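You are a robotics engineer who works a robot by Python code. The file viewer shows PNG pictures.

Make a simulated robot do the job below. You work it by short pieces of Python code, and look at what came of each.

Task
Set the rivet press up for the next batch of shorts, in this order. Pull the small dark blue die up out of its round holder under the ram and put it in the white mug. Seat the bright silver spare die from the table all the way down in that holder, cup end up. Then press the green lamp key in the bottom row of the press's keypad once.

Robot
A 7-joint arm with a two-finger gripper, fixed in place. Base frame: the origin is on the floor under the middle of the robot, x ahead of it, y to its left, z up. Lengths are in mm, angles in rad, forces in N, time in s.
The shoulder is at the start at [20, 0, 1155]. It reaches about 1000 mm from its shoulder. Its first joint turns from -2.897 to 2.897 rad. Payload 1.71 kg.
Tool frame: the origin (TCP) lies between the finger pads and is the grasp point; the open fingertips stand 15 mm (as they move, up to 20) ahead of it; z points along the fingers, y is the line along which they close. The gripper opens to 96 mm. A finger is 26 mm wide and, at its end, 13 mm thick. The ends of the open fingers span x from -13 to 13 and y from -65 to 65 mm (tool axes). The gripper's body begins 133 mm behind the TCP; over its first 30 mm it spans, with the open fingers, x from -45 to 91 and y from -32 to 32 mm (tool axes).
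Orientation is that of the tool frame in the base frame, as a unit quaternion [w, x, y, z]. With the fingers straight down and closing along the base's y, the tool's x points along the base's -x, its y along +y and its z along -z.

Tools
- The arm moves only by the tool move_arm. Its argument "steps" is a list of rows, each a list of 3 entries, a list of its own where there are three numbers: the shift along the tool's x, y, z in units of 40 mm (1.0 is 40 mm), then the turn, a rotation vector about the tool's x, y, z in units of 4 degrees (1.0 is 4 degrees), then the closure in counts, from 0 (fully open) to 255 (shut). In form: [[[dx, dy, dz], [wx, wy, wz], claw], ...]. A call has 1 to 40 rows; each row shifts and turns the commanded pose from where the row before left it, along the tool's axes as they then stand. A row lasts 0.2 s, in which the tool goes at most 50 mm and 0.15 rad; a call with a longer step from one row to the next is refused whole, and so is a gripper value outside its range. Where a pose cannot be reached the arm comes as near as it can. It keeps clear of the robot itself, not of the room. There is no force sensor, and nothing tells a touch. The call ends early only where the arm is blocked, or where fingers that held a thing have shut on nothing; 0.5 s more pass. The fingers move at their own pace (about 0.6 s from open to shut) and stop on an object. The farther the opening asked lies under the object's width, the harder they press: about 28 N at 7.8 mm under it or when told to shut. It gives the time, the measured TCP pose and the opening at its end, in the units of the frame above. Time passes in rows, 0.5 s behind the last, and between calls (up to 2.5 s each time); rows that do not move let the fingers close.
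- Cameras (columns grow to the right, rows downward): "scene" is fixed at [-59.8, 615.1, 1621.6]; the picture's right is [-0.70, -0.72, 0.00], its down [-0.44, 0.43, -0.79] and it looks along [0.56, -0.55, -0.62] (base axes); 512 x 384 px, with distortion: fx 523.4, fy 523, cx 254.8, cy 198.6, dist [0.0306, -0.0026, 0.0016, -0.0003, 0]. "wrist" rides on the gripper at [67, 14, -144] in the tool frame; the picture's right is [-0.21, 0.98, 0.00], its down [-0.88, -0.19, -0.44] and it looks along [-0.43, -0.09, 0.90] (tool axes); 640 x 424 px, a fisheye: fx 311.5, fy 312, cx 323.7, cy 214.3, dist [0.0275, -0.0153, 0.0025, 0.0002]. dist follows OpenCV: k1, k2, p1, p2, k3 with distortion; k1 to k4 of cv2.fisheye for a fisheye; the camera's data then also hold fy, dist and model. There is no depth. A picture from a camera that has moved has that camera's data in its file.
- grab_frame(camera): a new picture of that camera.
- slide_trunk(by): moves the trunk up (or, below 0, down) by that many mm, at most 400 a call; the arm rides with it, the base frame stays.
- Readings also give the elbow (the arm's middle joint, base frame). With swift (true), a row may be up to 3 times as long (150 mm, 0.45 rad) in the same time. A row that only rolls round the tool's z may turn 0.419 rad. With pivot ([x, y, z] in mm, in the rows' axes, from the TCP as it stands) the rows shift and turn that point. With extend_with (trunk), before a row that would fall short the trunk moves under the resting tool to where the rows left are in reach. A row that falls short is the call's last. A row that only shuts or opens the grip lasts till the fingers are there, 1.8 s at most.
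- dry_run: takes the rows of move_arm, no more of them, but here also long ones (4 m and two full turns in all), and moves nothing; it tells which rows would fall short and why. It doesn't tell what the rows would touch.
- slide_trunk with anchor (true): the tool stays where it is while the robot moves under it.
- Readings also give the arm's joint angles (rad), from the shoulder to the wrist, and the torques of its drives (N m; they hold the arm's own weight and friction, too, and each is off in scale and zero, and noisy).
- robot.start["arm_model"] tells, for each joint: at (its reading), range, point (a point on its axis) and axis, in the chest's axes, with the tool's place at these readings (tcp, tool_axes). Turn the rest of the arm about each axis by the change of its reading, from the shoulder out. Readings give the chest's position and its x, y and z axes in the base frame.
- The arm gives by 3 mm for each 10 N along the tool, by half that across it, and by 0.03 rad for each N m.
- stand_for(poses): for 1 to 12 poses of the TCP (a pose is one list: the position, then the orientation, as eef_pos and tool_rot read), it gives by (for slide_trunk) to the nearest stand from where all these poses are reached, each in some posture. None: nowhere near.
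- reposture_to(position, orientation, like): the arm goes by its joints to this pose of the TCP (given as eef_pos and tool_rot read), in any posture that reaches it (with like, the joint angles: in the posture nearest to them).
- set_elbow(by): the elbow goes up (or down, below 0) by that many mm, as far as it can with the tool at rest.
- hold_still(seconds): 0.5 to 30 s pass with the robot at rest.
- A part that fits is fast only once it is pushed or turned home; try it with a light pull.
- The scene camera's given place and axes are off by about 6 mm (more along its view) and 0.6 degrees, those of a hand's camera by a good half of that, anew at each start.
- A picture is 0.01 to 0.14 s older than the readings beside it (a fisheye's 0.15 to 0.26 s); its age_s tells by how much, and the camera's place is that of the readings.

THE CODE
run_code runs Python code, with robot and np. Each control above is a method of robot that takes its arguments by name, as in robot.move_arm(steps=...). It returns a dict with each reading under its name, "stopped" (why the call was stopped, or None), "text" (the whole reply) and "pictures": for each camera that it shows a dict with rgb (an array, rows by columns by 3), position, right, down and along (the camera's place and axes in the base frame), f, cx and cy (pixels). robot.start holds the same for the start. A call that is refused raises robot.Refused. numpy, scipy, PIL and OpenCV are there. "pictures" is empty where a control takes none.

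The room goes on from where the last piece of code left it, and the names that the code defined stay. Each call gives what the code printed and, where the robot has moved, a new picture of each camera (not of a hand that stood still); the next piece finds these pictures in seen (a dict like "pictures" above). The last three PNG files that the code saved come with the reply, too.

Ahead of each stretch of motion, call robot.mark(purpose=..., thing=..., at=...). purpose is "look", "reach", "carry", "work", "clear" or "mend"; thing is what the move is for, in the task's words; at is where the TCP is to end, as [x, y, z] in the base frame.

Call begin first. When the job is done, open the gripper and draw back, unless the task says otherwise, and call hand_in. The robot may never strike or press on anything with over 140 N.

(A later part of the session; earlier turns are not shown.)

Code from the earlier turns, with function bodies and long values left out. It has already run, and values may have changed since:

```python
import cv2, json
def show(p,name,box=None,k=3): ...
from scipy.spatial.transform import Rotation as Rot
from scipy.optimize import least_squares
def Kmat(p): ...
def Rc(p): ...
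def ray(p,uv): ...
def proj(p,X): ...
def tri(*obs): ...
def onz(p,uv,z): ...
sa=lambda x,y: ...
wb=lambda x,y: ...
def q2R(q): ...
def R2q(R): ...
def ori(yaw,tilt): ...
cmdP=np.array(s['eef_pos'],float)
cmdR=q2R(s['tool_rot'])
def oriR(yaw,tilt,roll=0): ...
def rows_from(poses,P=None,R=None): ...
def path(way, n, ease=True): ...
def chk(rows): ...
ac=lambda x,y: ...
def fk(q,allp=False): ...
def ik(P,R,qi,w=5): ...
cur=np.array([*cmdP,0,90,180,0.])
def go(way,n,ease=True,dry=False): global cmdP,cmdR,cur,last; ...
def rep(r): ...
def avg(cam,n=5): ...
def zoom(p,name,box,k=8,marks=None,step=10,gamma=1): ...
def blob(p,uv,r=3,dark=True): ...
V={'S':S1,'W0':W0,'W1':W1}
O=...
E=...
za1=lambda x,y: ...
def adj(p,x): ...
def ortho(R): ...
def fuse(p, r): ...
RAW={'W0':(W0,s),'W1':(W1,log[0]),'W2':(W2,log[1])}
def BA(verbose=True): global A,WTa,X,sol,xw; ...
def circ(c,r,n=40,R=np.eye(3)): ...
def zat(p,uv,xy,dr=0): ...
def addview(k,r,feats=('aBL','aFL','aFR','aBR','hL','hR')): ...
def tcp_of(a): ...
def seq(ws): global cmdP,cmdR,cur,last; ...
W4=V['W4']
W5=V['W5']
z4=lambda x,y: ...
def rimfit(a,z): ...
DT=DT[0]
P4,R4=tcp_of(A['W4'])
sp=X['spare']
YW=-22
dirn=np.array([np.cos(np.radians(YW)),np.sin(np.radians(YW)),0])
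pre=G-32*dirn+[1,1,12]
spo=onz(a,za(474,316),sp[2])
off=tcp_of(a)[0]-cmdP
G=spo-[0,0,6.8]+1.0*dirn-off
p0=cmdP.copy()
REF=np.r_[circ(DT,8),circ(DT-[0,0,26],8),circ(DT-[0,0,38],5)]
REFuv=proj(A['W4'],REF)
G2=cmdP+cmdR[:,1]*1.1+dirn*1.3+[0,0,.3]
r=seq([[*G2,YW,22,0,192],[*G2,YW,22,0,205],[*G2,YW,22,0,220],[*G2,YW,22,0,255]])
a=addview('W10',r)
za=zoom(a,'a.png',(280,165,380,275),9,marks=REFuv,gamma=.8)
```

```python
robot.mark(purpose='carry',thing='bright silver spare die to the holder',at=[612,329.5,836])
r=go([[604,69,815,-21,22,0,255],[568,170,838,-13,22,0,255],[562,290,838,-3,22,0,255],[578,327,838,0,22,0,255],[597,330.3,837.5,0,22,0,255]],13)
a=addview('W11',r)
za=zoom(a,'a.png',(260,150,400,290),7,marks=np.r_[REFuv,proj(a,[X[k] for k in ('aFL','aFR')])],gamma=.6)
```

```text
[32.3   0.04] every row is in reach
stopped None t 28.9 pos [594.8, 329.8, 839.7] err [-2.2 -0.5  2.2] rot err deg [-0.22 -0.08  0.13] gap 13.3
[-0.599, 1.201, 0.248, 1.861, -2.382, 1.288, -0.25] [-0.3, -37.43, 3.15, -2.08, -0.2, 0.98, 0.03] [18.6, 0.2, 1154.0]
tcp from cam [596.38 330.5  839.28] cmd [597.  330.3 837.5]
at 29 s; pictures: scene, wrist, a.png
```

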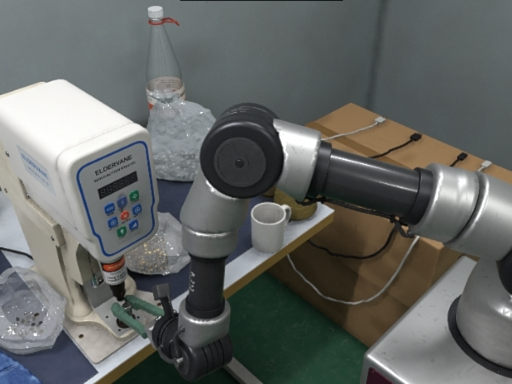

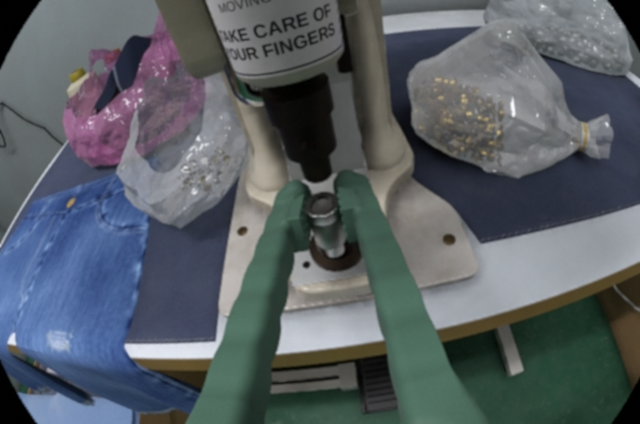

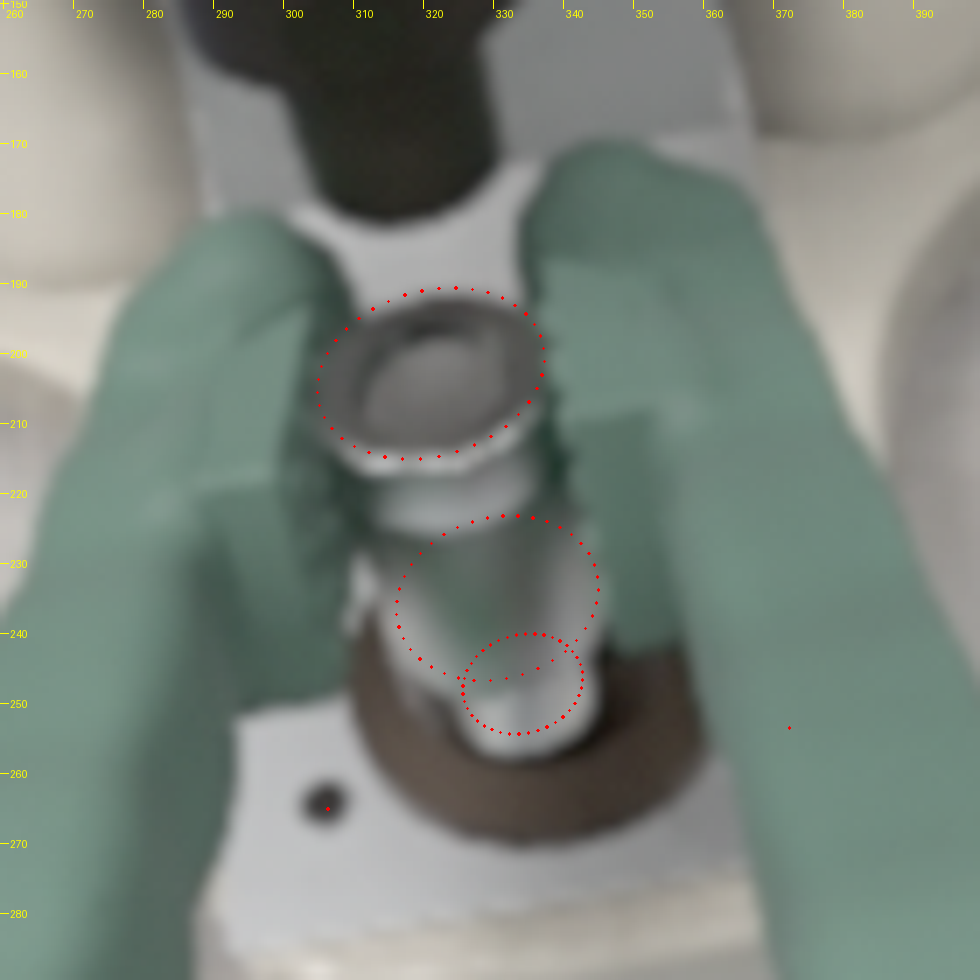

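```python
def gray(p):
    g=np.log(p['rgb'].astype(np.float32).mean(2)+12);g=g-cv2.GaussianBlur(g,(0,0),6);return np.clip(128+g*170,0,255).astype(np.uint8)
mask=np.zeros((424,640),np.uint8);cv2.circle(mask,(323,214),300,255,-1);mask[:12]=0;mask[-12:]=0
cv2.fillPoly(mask,[np.array([(255,160),(385,150),(520,424),(150,424)])],0)
g5=gray(W5);F0=cv2.goodFeaturesToTrack(g5,300,.02,7,mask=mask,blockSize=5)
def track(p):
    g=gray(p);kw=dict(winSize=(15,15),maxLevel=3,criteria=(3,50,.001))
    f,st,_=cv2.calcOpticalFlowPyrLK(g5,g,F0,None,**kw);b,st2,_=cv2.calcOpticalFlowPyrLK(g,g5,f,None,**kw)
    ok=(st.ravel()==1)&(st2.ravel()==1)&(np.linalg.norm(b-F0,axis=2).ravel()<.3);return f[:,0].astype(float),ok
D0=np.array([ray(A['W5'],u)[1] for u in F0[:,0]]);A5=dict(A['W5'])
for k,rr in (('aFL',4.5),('hL',7),('hR',8)): O[k]['W11']=blob(V['W11'],proj(A['W11'],X[k]),rr)
names=['W3','W4','W11'];T={k:track(V[k]) for k in names};use=sum(T[k][1].astype(int) for k in names)>=2;print(use.sum())
from scipy.sparse import lil_matrix
hs=['aFL','hL','hR'];HX={}
for k in hs:
    o,d=ray(A5,O[k]['W5']);HX[k]=o+d*np.dot(X[k]-o,d)
def f(x):
    P=A5['position']+D0[use]*(1000/x[18:])[:,None];r=[]
    for i,k in enumerate(names):
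        c=adj(A[k],x[6*i:6*i+6]);r.append(((proj(c,P)-T[k][0][use])*T[k][1][use,None]).ravel()/.25)
        r.append(np.concatenate([(proj(c,HX[h])-O[h][k])/.1 for h in hs]))
    return np.concatenate(r)
so=least_squares(f,np.r_[np.zeros(18),np.full(use.sum(),3.5)],loss='soft_l1',x_scale='jac',max_nfev=60);print(np.median(np.abs(so.fun)))
FP=A5['position']+D0[use]*(1000/so.x[18:])[:,None]
L={k:adj(A[k],so.x[6*i:6*i+6]) for i,k in enumerate(names)};L['W5']=A5
def pr(k):
    P,R=tcp_of(L[k]);print(k,P,np.degrees(Rot.from_matrix(R@ori(0,22).T).as_rotvec()),'read',RAW[k][1]['eef_pos']);return P,R
for k in L: pr(k)
def locate(k):
    t,ok=track(V[k]);t=t[use];ok=ok[use]
    f=lambda x:((proj(adj(A[k],x),FP[ok])-t[ok])/.25).ravel()
    z=least_squares(f,np.zeros(6),loss='soft_l1');c=adj(A[k],z.x)
    hb={h:blob(V[k],proj(c,HX[h]),rr) for h,rr in zip(hs,(5,7,9))}
    z=least_squares(lambda x:np.r_[f(x),np.concatenate([(proj(adj(A[k],x),HX[h])-hb[h])/.1 for h in hs])],z.x,loss='soft_l1')
    L[k]=adj(A[k],z.x);print(ok.sum(),np.median(np.abs(z.fun)),z.fun[-6:]*.1);return pr(k)
```

```text
184
0.3973708013736541
W3 [595.31 330.18 823.35] [-0.34 -0.04 -0.21] read [597.8, 329.0, 821.9]
W4 [612.76 329.69 816.83] [-0.08 -0.11 -0.02] read [611.3, 329.3, 817.0]
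W11 [595.49 330.41 838.75] [-0.26 -0.01  0.05] read [594.8, 329.8, 839.7]
W5 [612.97 329.54 834.05] [-0.07 -0.04 -0.  ] read [611.5, 329.7, 834.4]
at 29 s; pictures: none, as the robot has not moved
```

```python
g=robot.grab_frame(camera='wrist');print(g['text'],g['pictures']['wrist']['age_s'],[RAW[k][0]['age_s'] for k in RAW])
addview('W11b',last);locate('W11b');locate('W11')
```

```text
taken 0.239 [0.244, 0.236, 0.238, 0.227, 0.234, 0.239, 0.255, 0.229, 0.233, 0.255, 0.259, 0.239]
tcp from cam [596.38 330.5  839.28] cmd [597.  330.3 837.5]
183 0.5279860240688663 [ 0.14  0.09  0.17  0.01  0.15 -0.14]
W11b [595.49 330.41 838.75] [-0.26 -0.01  0.05] read [594.8, 329.8, 839.7]
183 0.5231977691516647 [ 0.14  0.09  0.16  0.02  0.15 -0.14]
W11 [595.49 330.41 838.75] [-0.26 -0.01  0.05] read [594.8, 329.8, 839.7]
at 29 s; pictures: none, as the robot has not moved
```

```python
robot.mark(purpose='carry',thing='bright silver spare die over the holder',at=[614,329.6,832.5])
r=seq([[598.5,330.2,834.3,0,22,0,255],[604,330,833,0,22,0,255],[610.5,329.7,832.5,0,22,0,255],[614,329.6,832,0,22,0,255]])
a=addview('W12',r);locate('W12')
HT=DT-[0,0,26]
za=zoom(a,'a.png',(285,175,385,295),9,marks=proj(L['W12'],np.r_[circ(HT,5),circ(HT,12)]),gamma=.55)
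```

```text
[6.53 0.  ] every row is in reach
stopped None t 30.2 pos [612.7, 329.2, 832.4] err [-1.3 -0.4  0.4] rot err deg [-0.25  0.02 -0.03] gap 13.3
[-0.586, 1.22, 0.232, 1.81, -2.4, 1.253, -0.264] [-0.48, -37.07, 2.84, -2.26, -0.26, 1.0, 0.03] [18.6, 0.1, 1154.1]
tcp from cam [612.27 329.96 833.08] cmd [614.  329.6 832. ]
184 0.25284666680522605 [ 0.07 -0.08  0.02 -0.04 -0.   -0.08]
W12 [612.66 328.48 832.34] [-0.35  0.01  0.03] read [612.7, 329.2, 832.4]
at 30 s; pictures: scene, wrist, a.png
```

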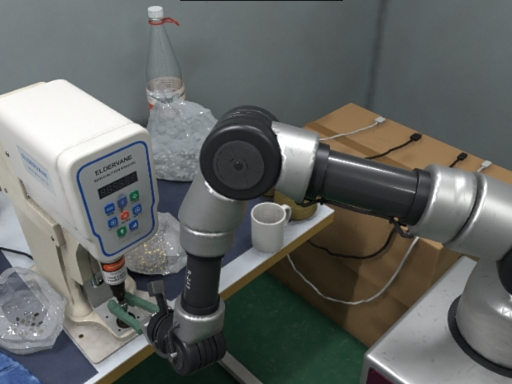

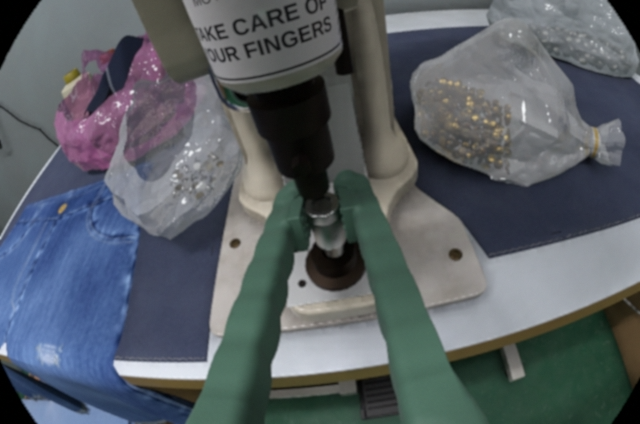

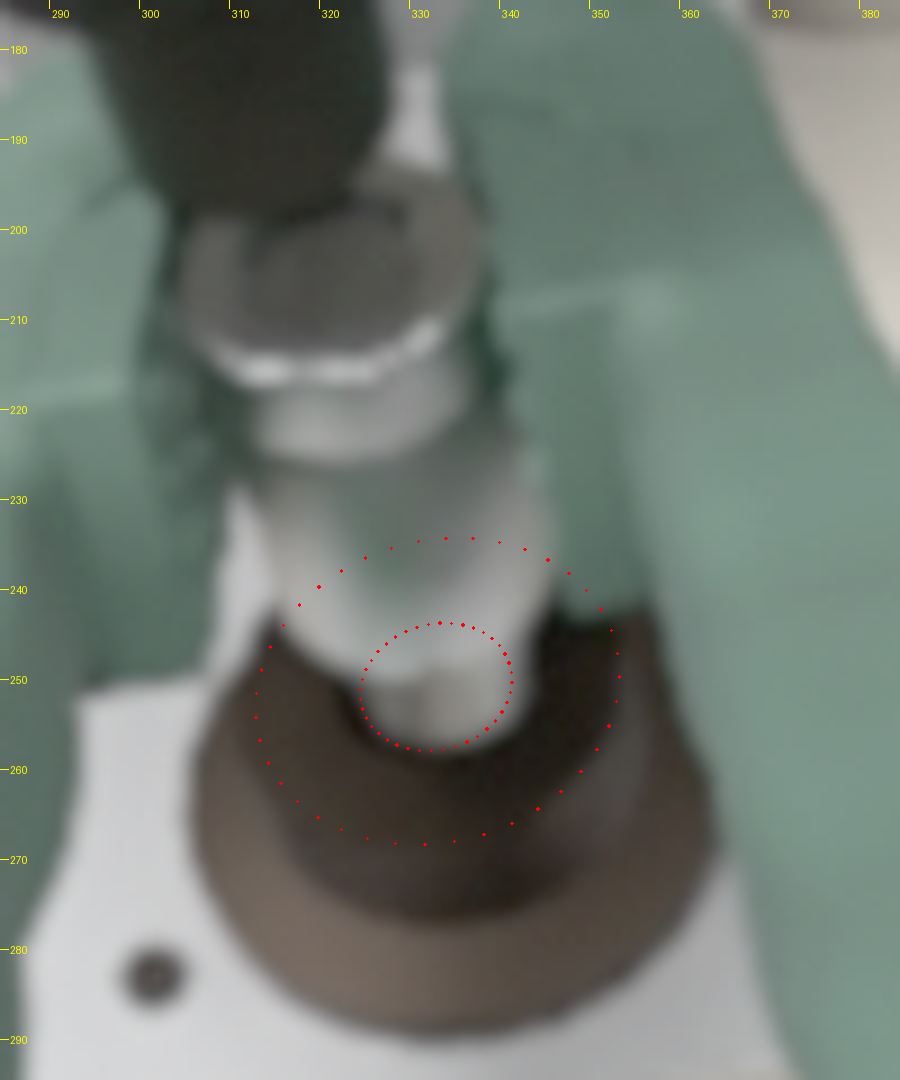

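```python
robot.mark(purpose='work',thing='seat the bright silver spare die in the holder',at=[614.5,329.6,826])
r=seq([[615.7,330.8,831,0,22,0,255],[615.7,330.8,829,0,22,0,255],[615.7,330.8,826,0,22,0,255]])
a=addview('W13',r);locate('W13')
za=zoom(a,'a.png',(285,175,385,295),9,marks=proj(L['W13'],np.r_[circ(HT,5),circ(HT,12)]),gamma=.55)
```

```text
[3. 0.] every row is in reach
stopped None t 31.0 pos [613.9, 329.8, 827.3] err [-1.8 -1.   1.3] rot err deg [-0.25 -0.08 -0.03] gap 13.3
[-0.588, 1.234, 0.23, 1.794, -2.402, 1.251, -0.262] [-0.82, -37.0, 2.75, -2.36, -0.2, 0.93, 0.02] [18.7, 0.2, 1154.0]
tcp from cam [613.75 330.49 828.03] cmd [615.7 330.8 826. ]
180 0.3738614551747901 [ 0.03  0.03 -0.   -0.04 -0.1   0.02]
W13 [615.08 330.14 829.05] [-0.27  0.01  0.06] read [613.9, 329.8, 827.3]
at 31 s; pictures: scene, wrist, a.png
```

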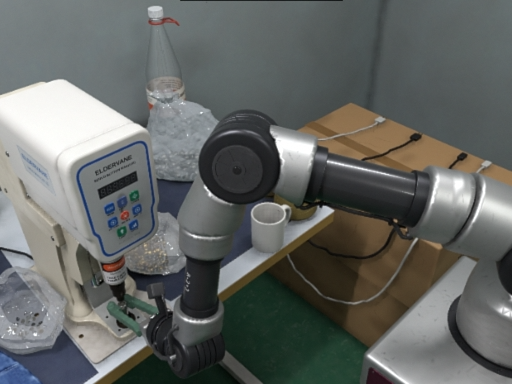

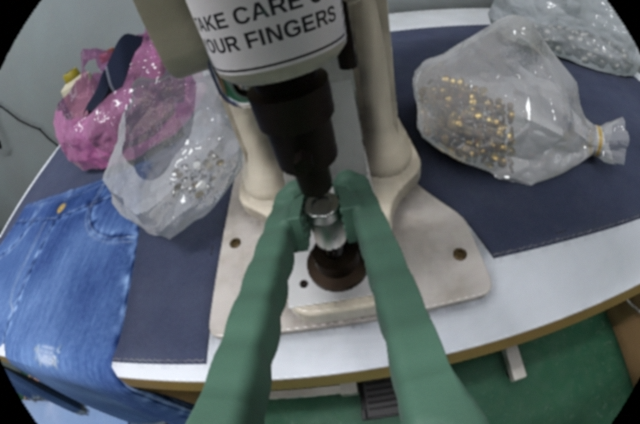

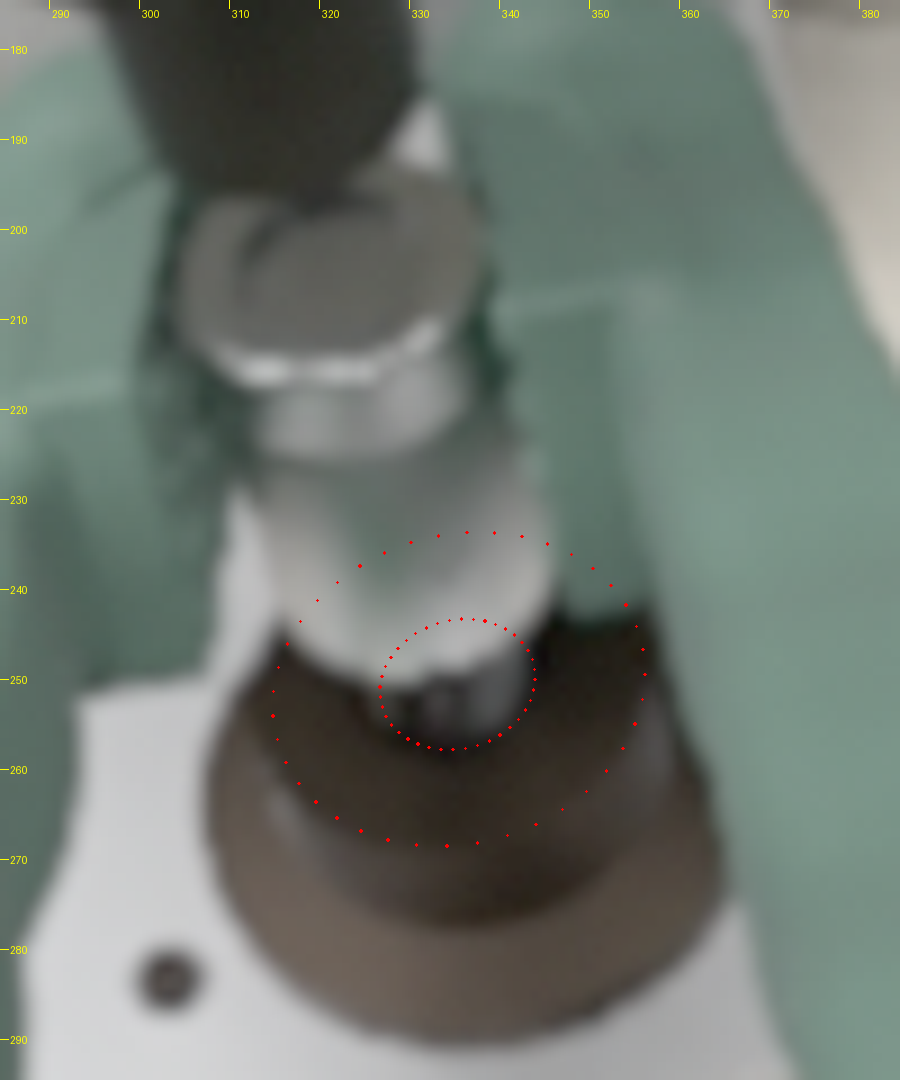

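```python
r=robot.hold_still(seconds=.5);rep(r)
a=addview('W13b',r);locate('W13b')
```

```text
stopped None t 31.5 pos [613.8, 329.8, 827.2] err [-1.9 -1.   1.2] rot err deg [-0.25 -0.08 -0.03] gap 13.3
[-0.588, 1.234, 0.23, 1.794, -2.402, 1.251, -0.262] [-0.37, -37.55, 3.08, -2.11, -0.28, 1.03, 0.03] [18.6, 0.1, 1154.1]
tcp from cam [613.58 330.61 827.88] cmd [615.7 330.8 826. ]
180 0.38944554921073404 [-0.04  0.08 -0.02 -0.   -0.06 -0.  ]
W13b [615.05 330.12 826.31] [-0.27  0.    0.08] read [613.8, 329.8, 827.2]
at 32 s; pictures: scene, wrist
```

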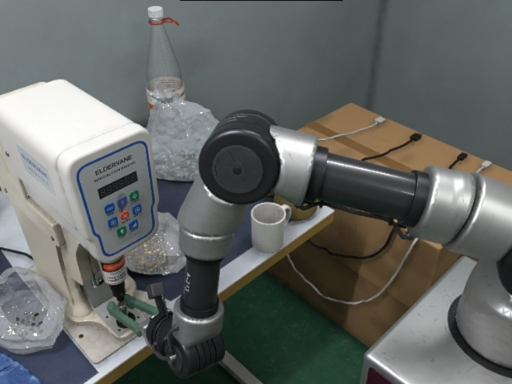

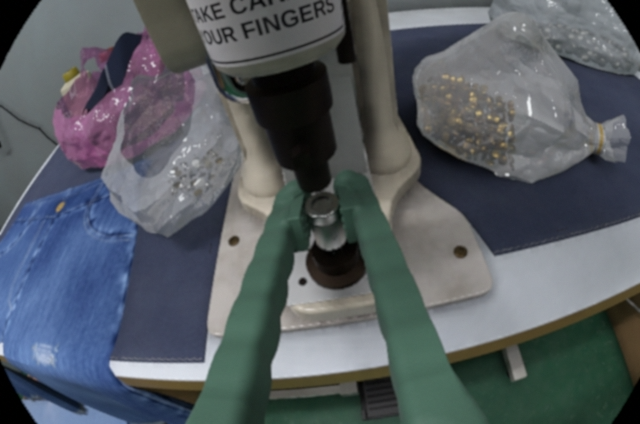

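```python
robot.mark(purpose='work',thing='press the bright silver spare die home',at=[614.6,329.7,816])
r=seq([[615.4,330.4,z,0,22,0,255] for z in (823,820,817,814.5,813,813,813)])
a=addview('W14',r);locate('W14')
za=zoom(a,'a.png',(285,175,385,295),9,marks=proj(L['W14'],REF[:80]),gamma=.55)
zb=zoom(W4,'b.png',(285,175,385,295),9,marks=proj(L['W4'],REF[:80]),gamma=.55)
```

```text
[3.04 0.  ] every row is in reach
stopped None t 33.0 pos [614.6, 328.7, 817.1] err [-0.8 -1.7  4.1] rot err deg [0.   0.02 0.  ] gap 13.3
[-0.592, 1.26, 0.225, 1.775, -2.409, 1.255, -0.253] [-0.09, -28.88, 3.29, -0.64, 0.21, -0.77, 0.06] [17.9, -0.2, 1154.1]
tcp from cam [614.04 329.86 817.96] cmd [615.4 330.4 813. ]
163 0.6046626554324348 [ 0.03  0.07 -0.14 -0.01 -0.05  0.05]
W14 [615.05 329.6  816.3 ] [-0.16 -0.19  0.03] read [614.6, 328.7, 817.1]
at 33 s; pictures: scene, wrist, a.png, b.png
```

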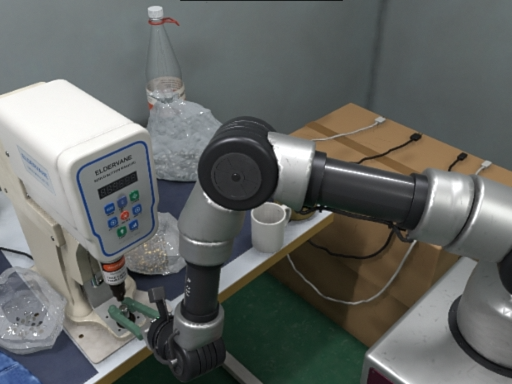

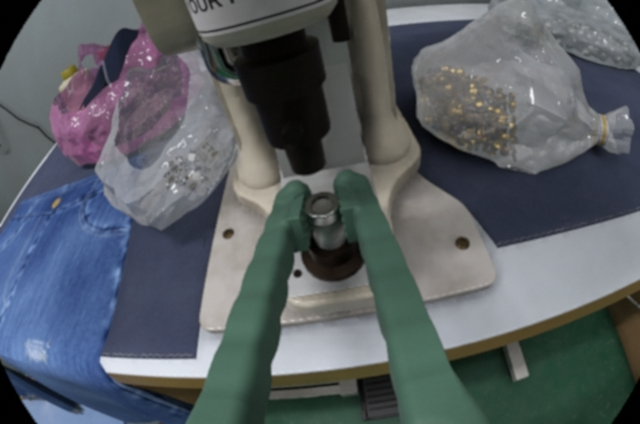

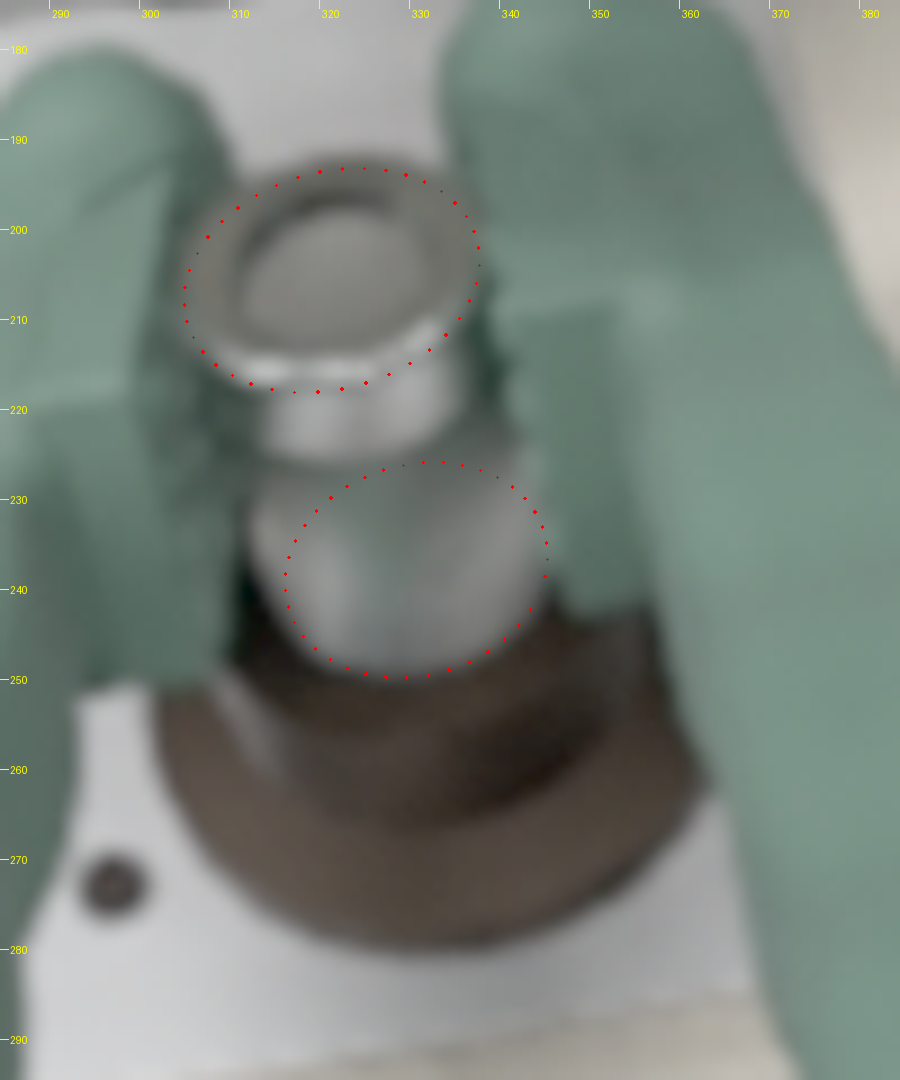

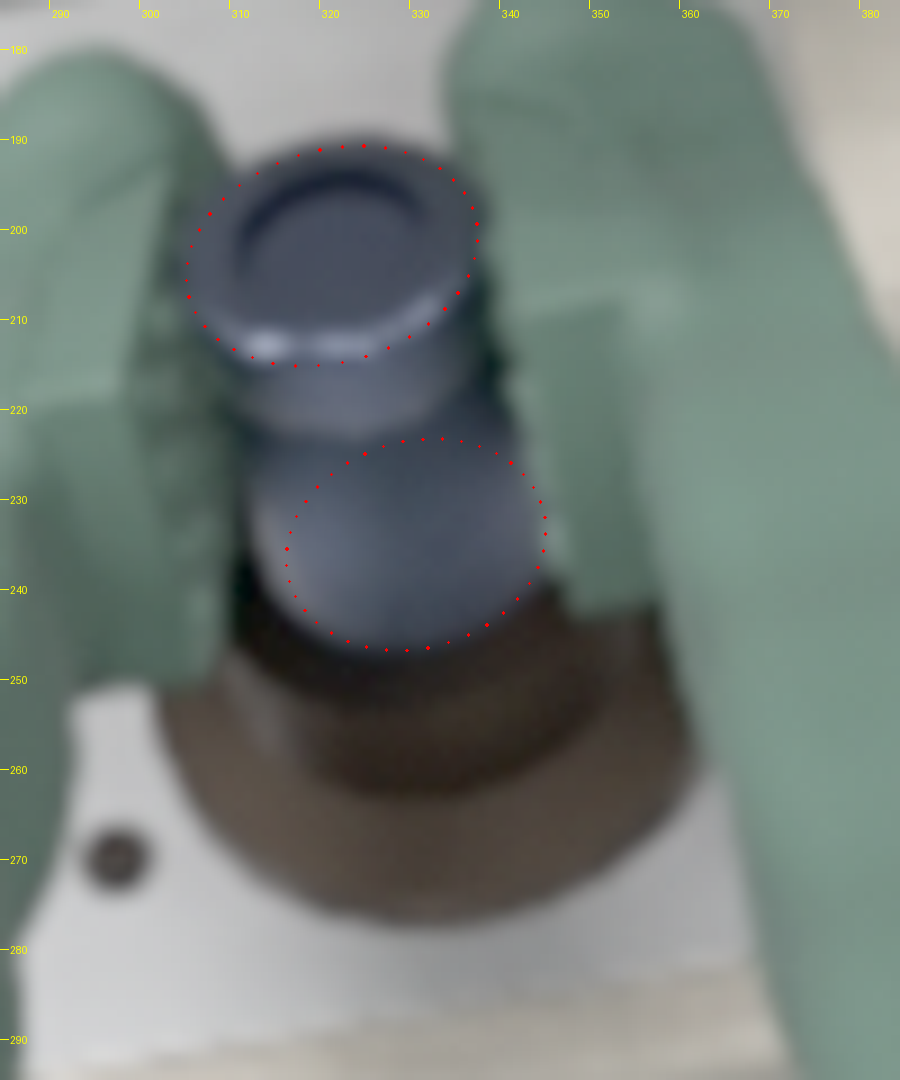

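```python
robot.mark(purpose='work',thing='press the spare die home and check it with a light pull',at=[615,329.6,816.5])
r=seq([[615.4,330.4,z,0,22,0,255] for z in (811.3,811.3,811.3)])
a=addview('W15',r);locate('W15')
r=seq([[615.4,330.4,z,0,22,0,255] for z in (814.5,817.0,817.0,817.0)])
a=addview('W16',r);locate('W16')
za=zoom(V['W15'],'a.png',(285,175,385,295),9,marks=proj(L['W15'],REF[:80]),gamma=.55)
zb=zoom(V['W16'],'b.png',(285,175,385,295),9,marks=proj(L['W16'],REF[:80]),gamma=.55)
```

```text
[1.7 0. ] every row is in reach
stopped None t 33.7 pos [614.6, 328.7, 817.1] err [-0.8 -1.7  5.8] rot err deg [-0.16 -0.14  0.03] gap 13.3
[-0.592, 1.262, 0.225, 1.773, -2.409, 1.257, -0.253] [-0.22, -25.06, 3.19, -0.28, 0.37, -1.52, 0.05] [17.2, -1.5, 1154.8]
tcp from cam [613.98 329.79 817.99] cmd [615.4 330.4 811.3]
165 0.6058012952487388 [ 0.03  0.07 -0.16  0.03 -0.04  0.  ]
W15 [615.04 329.61 816.28] [-0.13 -0.26  0.02] read [614.6, 328.7, 817.1]
[3.2 0. ] every row is in reach
stopped None t 35.3 pos [614.8, 328.8, 817.1] err [-0.6 -1.6  0.1] rot err deg [-0.16  0.17  0.03] gap 13.3
[-0.579, 1.26, 0.239, 1.777, -2.414, 1.26, -0.264] [0.73, -38.17, 1.95, -2.38, -0.17, 1.04, 0.03] [18.2, -0.7, 1154.2]
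tcp from cam [614.98 329.69 817.05] cmd [615.4 330.4 817. ]
167 0.6655681150747341 [ 0.03  0.06 -0.08 -0.01 -0.08  0.07]
W16 [615.22 329.69 816.32] [-0.26  0.03  0.09] read [614.8, 328.8, 817.1]
at 35 s; pictures: scene, wrist, a.png, b.png
```

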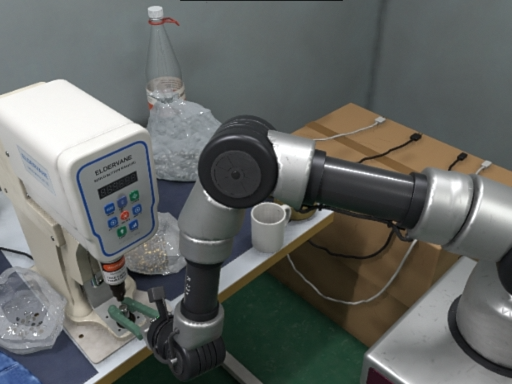

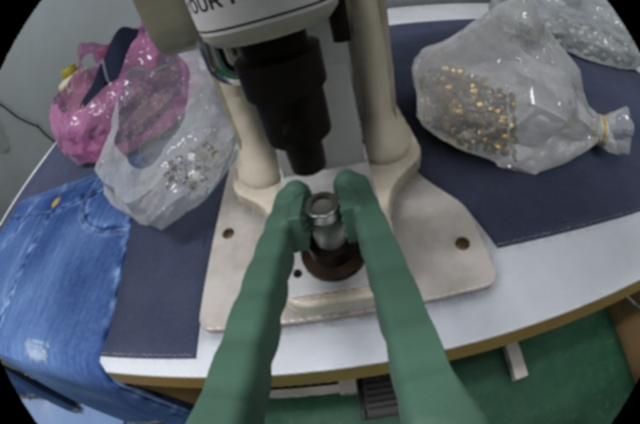

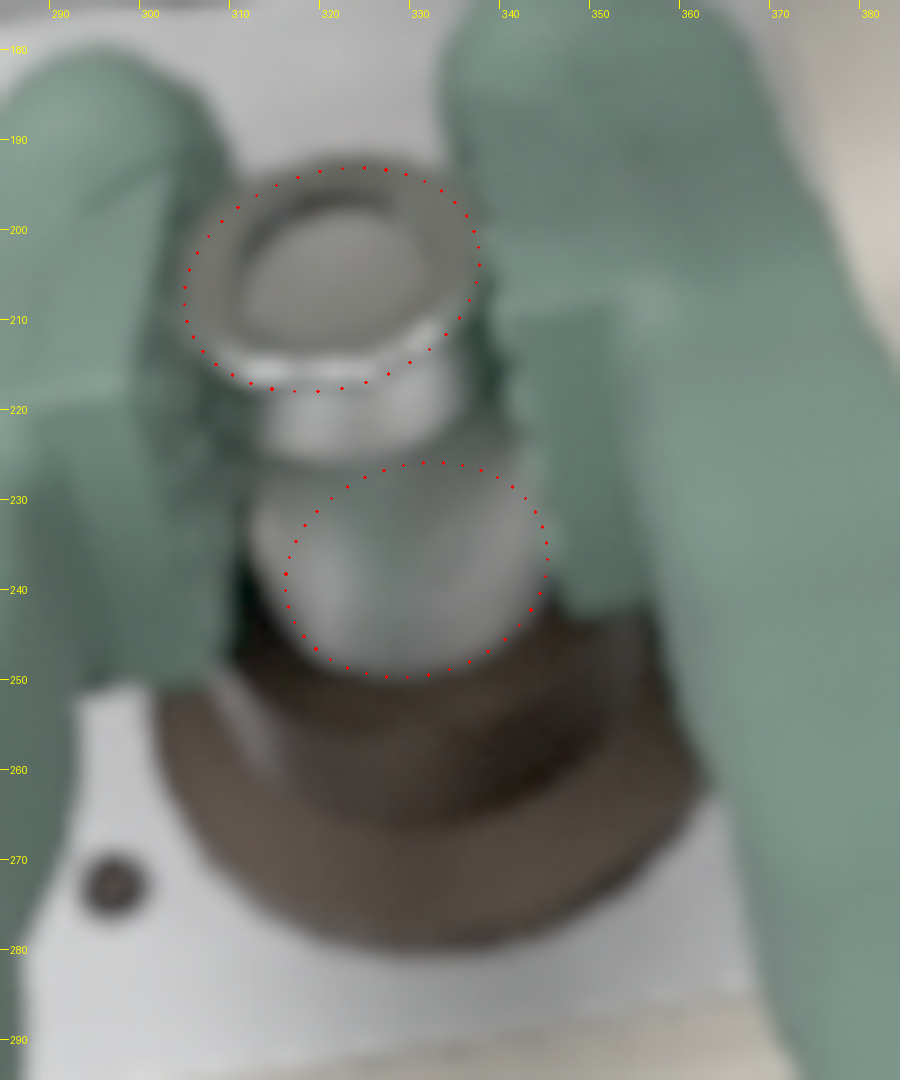

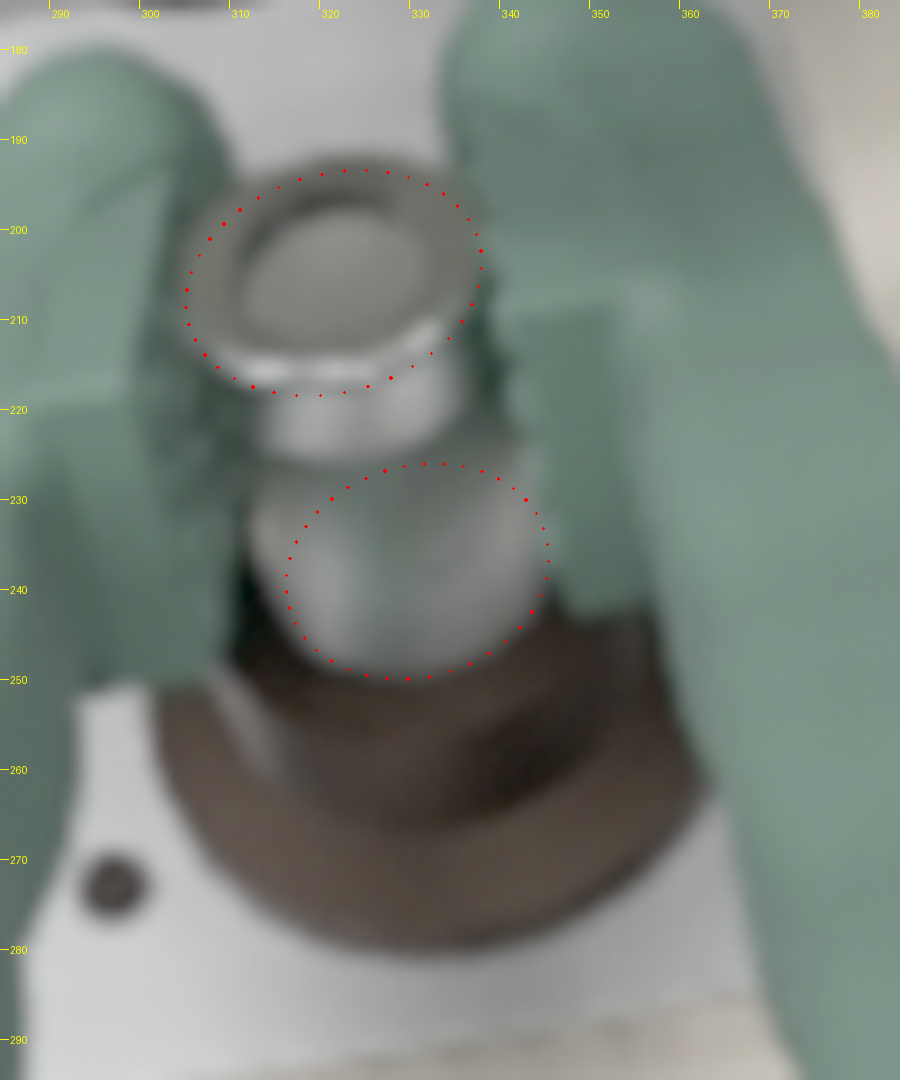

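```python
za=zoom(A['S'],'a.png',(70,130,165,265),9)
zb=zoom(A['W0'],'b.png',(235,295,335,410),9)
way=[[575,331,830,0,22,0,165],[490,334,890,0,20,0,190],[455,338,1000,0,12,0,255],[452,340,1075,0,5,0,255]]
go(way,14,dry=True)
q=np.array(last['joint angles'])
for p,R,g in path([cur]+way,14):
    q,e=ik(p-[16,0,-8],R,q);print(p,q,round(e,1),fk(q,True)[2][3])
```

```text
[28.8   0.04] every row is in reach
[602.24 330.55 820.38] [-0.59  1.25  0.25  1.81 -2.4   1.27 -0.26] 0.0 [ 341.73  225.69 1247.63]
[577.06 330.96 829.12] [-0.61  1.22  0.27  1.88 -2.37  1.32 -0.23] 0.0 [ 334.48  231.41 1257.9 ]
[552.38 331.54 840.72] [-0.63  1.19  0.29  1.95 -2.34  1.37 -0.21] 0.0 [ 326.21  237.08 1269.37]
[527.49 332.3  855.19] [-0.66  1.16  0.31  2.02 -2.31  1.42 -0.19] 0.0 [ 316.5   243.11 1281.69]
[505.55 333.16 871.96] [-0.68  1.13  0.33  2.08 -2.27  1.46 -0.17] 0.0 [ 306.29  248.12 1294.84]
[489.72 334.02 890.45] [-0.7   1.09  0.35  2.13 -2.23  1.49 -0.16] 0.0 [ 296.77  250.5  1309.08]
[478.26 334.92 912.17] [-0.72  1.05  0.37  2.17 -2.2   1.52 -0.16] 0.0 [ 287.    250.9  1324.91]
[468.23 335.89 937.6 ] [-0.73  1.    0.38  2.2  -2.16  1.55 -0.16] 0.0 [ 275.82  250.39 1342.05]
[460.45 336.86 964.9 ] [-0.75  0.95  0.39  2.23 -2.13  1.58 -0.17] 0.0 [ 264.16  248.33 1359.61]
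[455.7  337.76 992.23] [-0.76  0.9   0.4   2.26 -2.11  1.61 -0.18] 0.0 [ 253.07  244.36 1376.66]
[ 453.82  338.55 1018.58] [-0.77  0.85  0.41  2.27 -2.09  1.63 -0.2 ] 0.0 [ 243.01  238.85 1392.48]
[ 452.55  339.27 1045.25] [-0.78  0.81  0.41  2.29 -2.08  1.65 -0.22] 0.0 [ 232.9   232.88 1407.25]
[ 452.06  339.78 1065.49] [-0.79  0.78  0.41  2.29 -2.07  1.66 -0.24] 0.0 [ 225.39  228.02 1417.73]
[ 452.  340. 1075.] [-0.79  0.76  0.41  2.29 -2.07  1.67 -0.24] 0.0 [ 221.93  225.62 1422.45]
at 35 s; pictures: scene, wrist, a.png, b.png
```

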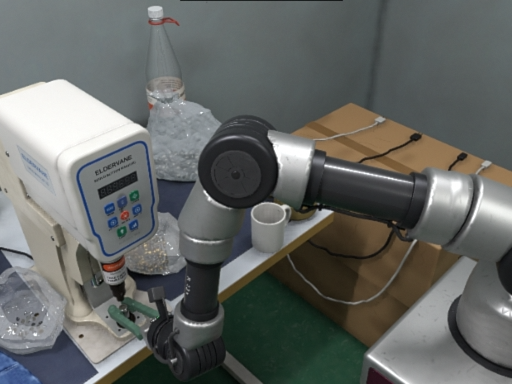

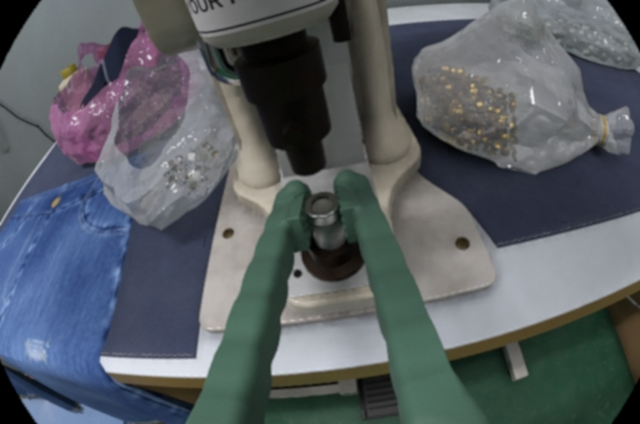

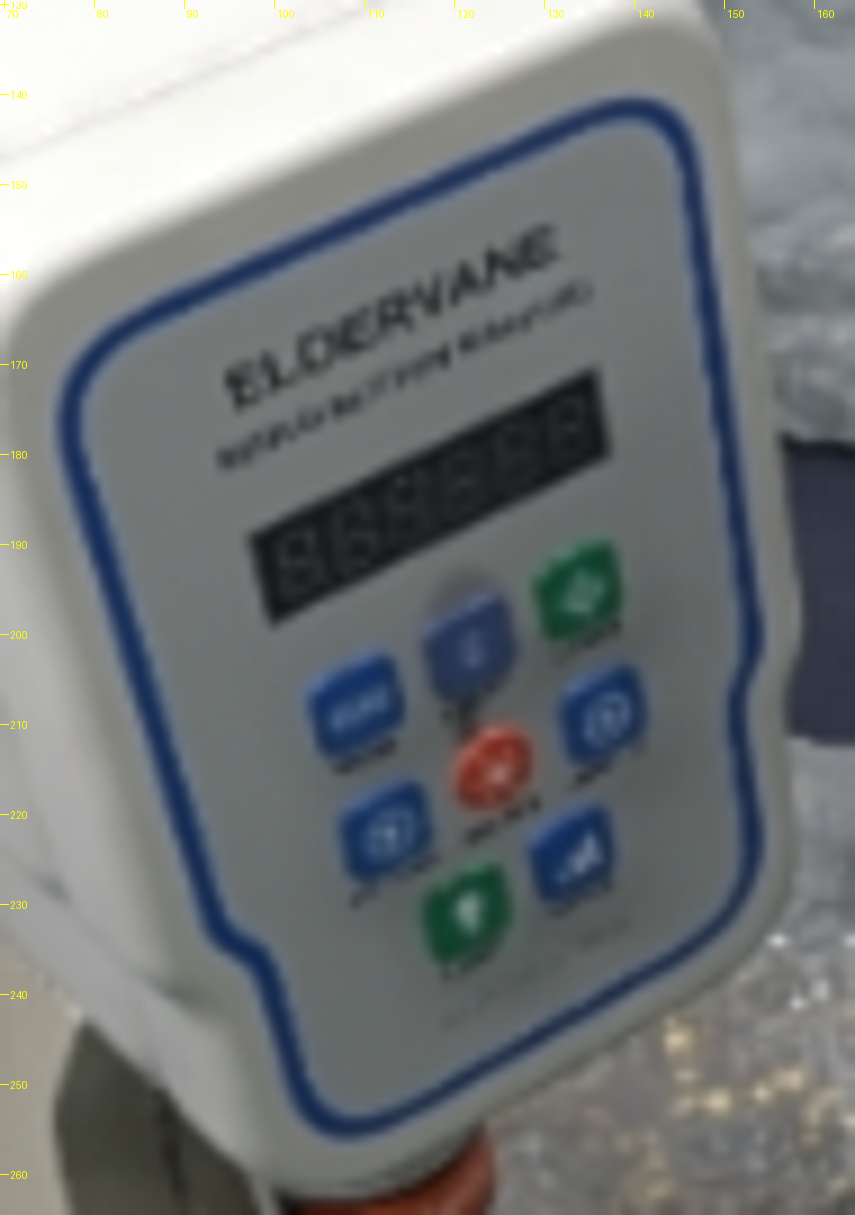

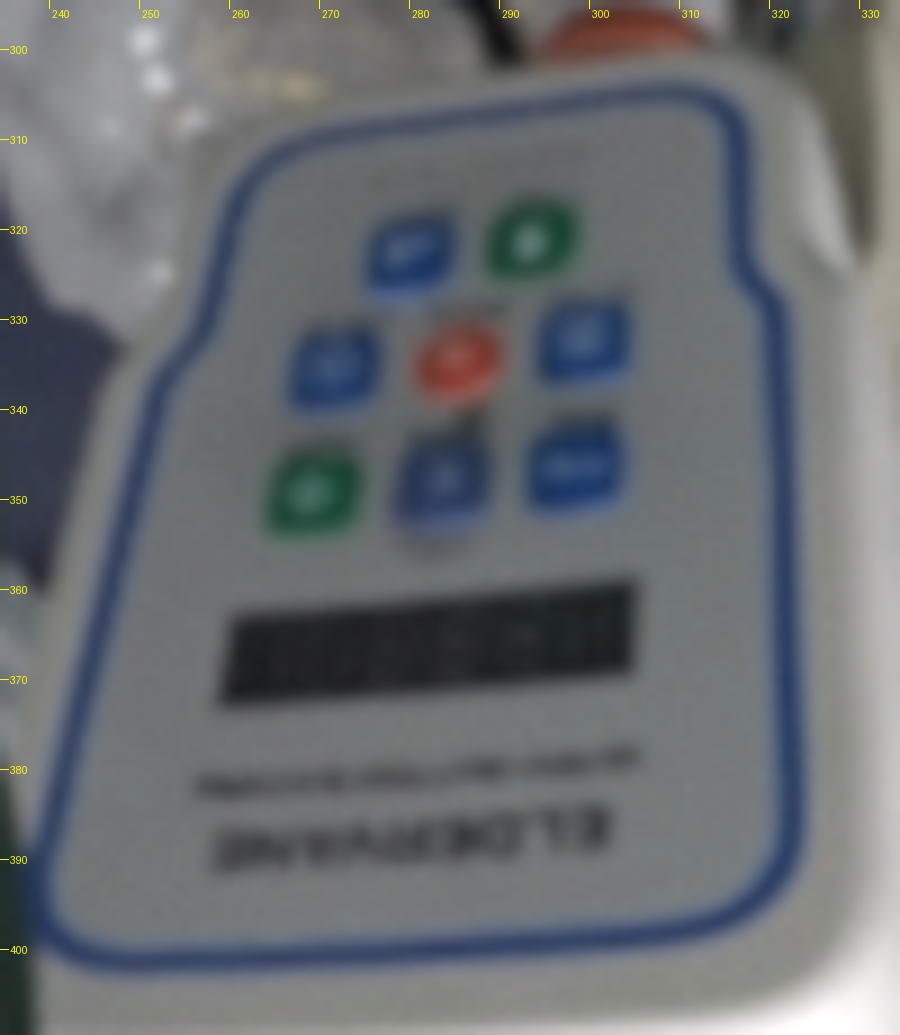

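```python
KS={'lamp':za(468,917),'red':za(495,768),'bbot':za(574,856),'bl':za(388,833),'br':za(604,716),'tl':za(358,708),'gtop':za(579,593)}
KW={'lamp':zb(532,239),'red':zb(459,362),'bbot':zb(411,256),'bl':zb(585,341),'br':zb(335,369),'tl':zb(576,470),'gtop':zb(314,493)}
robot.mark(purpose='clear',thing='bright silver spare die in the holder',at=[545,332,845])
r=seq([[615.4,330.4,816,0,22,0,165],[607,330.5,818.5,0,22,0,165],[588,330.8,824.5,0,22,0,165],[564,331.3,835,0,22,0,165],[545,331.8,845,0,22,0,165]])
a=addview('W17',r)
zoom(a,'a.png',(255,110,405,260),6,gamma=.7)
zoom(avg('scene'),'b.png',(85,265,165,350),10)
```

```text
[26.2  0. ] every row is in reach
stopped None t 37.2 pos [545.0, 330.1, 845.7] err [ 0.  -1.7  0.7] rot err deg [-0.1   0.17  0.35] gap 33.6
[-0.646, 1.178, 0.278, 1.979, -2.335, 1.382, -0.192] [-0.73, -34.12, 3.47, -1.6, -0.02, 0.99, 0.0] [18.2, -0.7, 1154.2]
tcp from cam [545.47 330.64 845.82] cmd [545.  331.8 845. ]
at 37 s; pictures: scene, wrist, a.png, b.png
```

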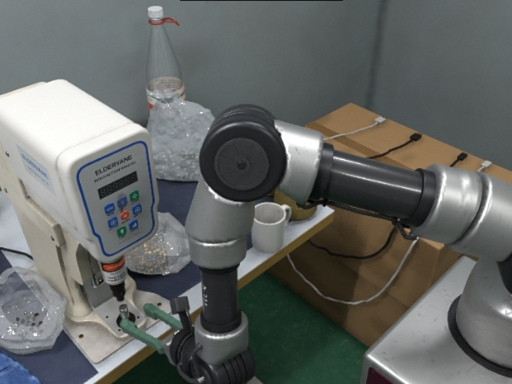

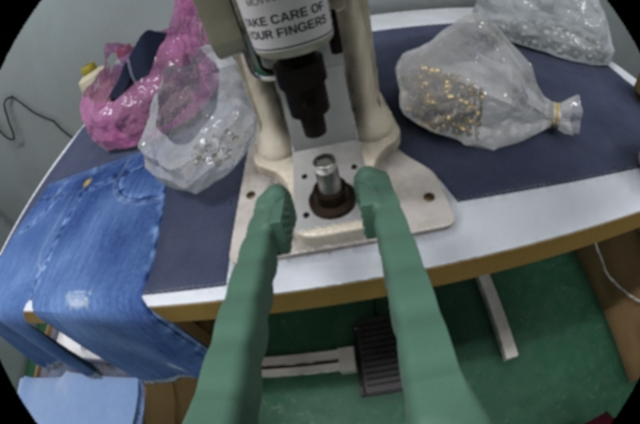

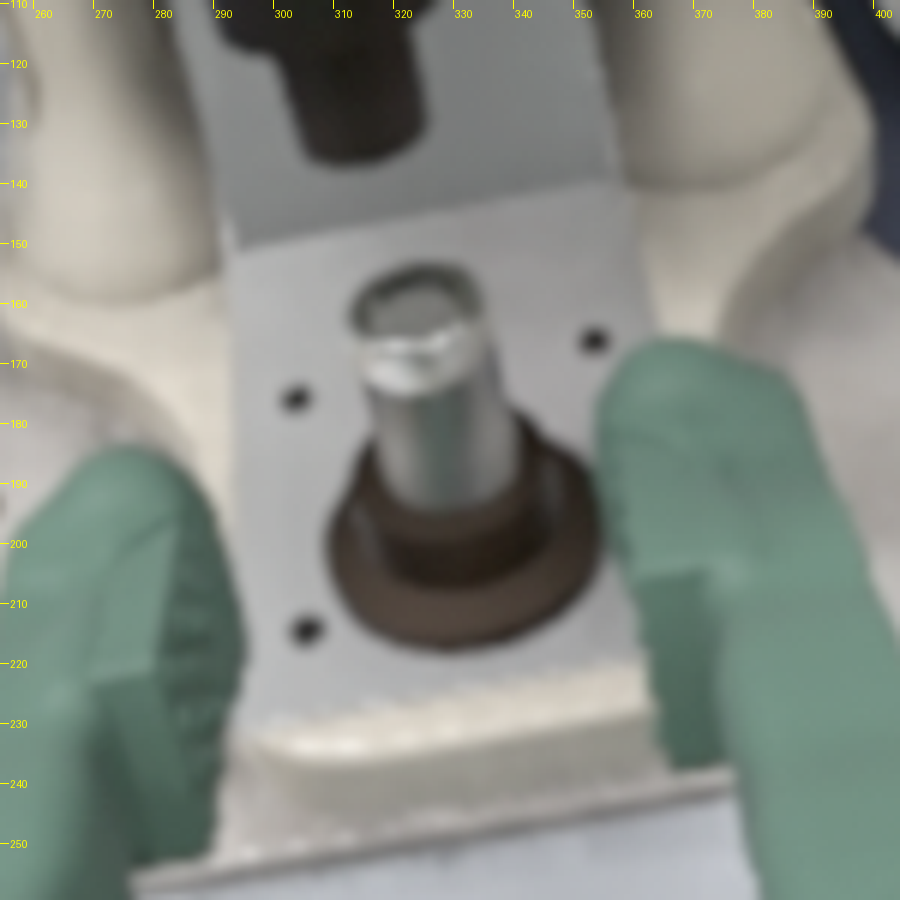

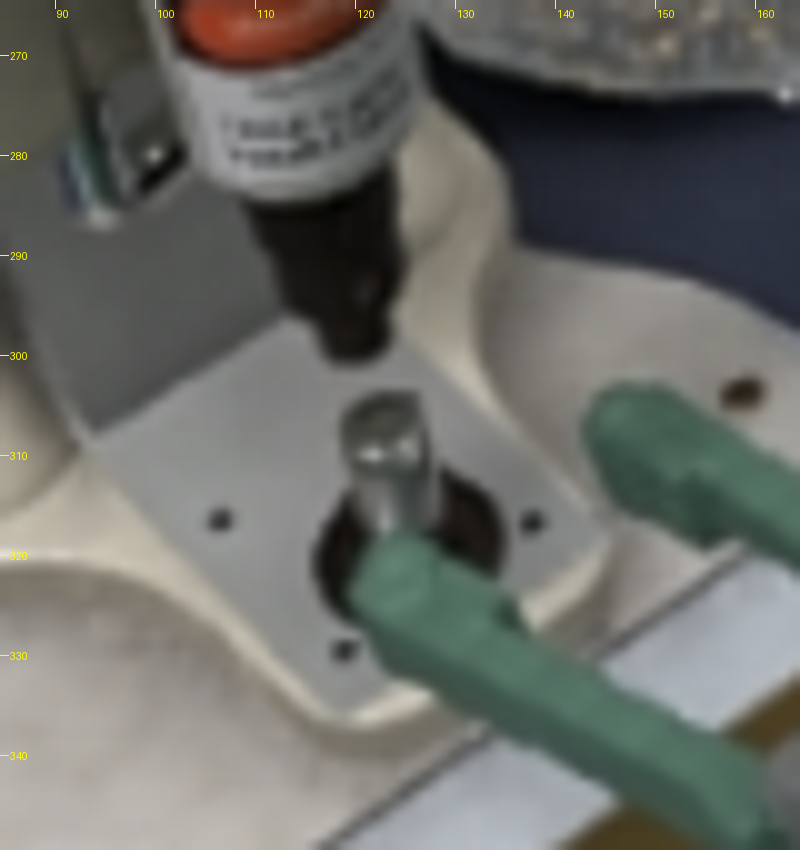

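```python
robot.mark(purpose='reach',thing='green lamp key',at=[495,340,1085])
r=go([[485,334,895,0,19,0,205],[453,338,1000,0,11,0,255],[452,341,1084,0,3,0,255]],11)
r=robot.hold_still(seconds=.5)
a=addview('K1',r)
za=zoom(a,'a.png',(240,20,420,230),6)
```

```text
[29.92  0.05] every row is in reach
stopped None t 40.4 pos [450.5, 339.4, 1082.7] err [-1.5 -1.6 -1.3] rot err deg [0.01 0.08 0.32] gap 0.1
[-0.82, 0.764, 0.38, 2.304, -2.07, 1.712, -0.22] [-0.72, -27.84, 3.43, -2.1, -0.12, 1.06, 0.07] [18.1, -0.8, 1154.5]
tcp from cam [ 450.53  340.52 1083.38] cmd [ 452.  341. 1084.]
at 41 s; pictures: scene, wrist, a.png
```

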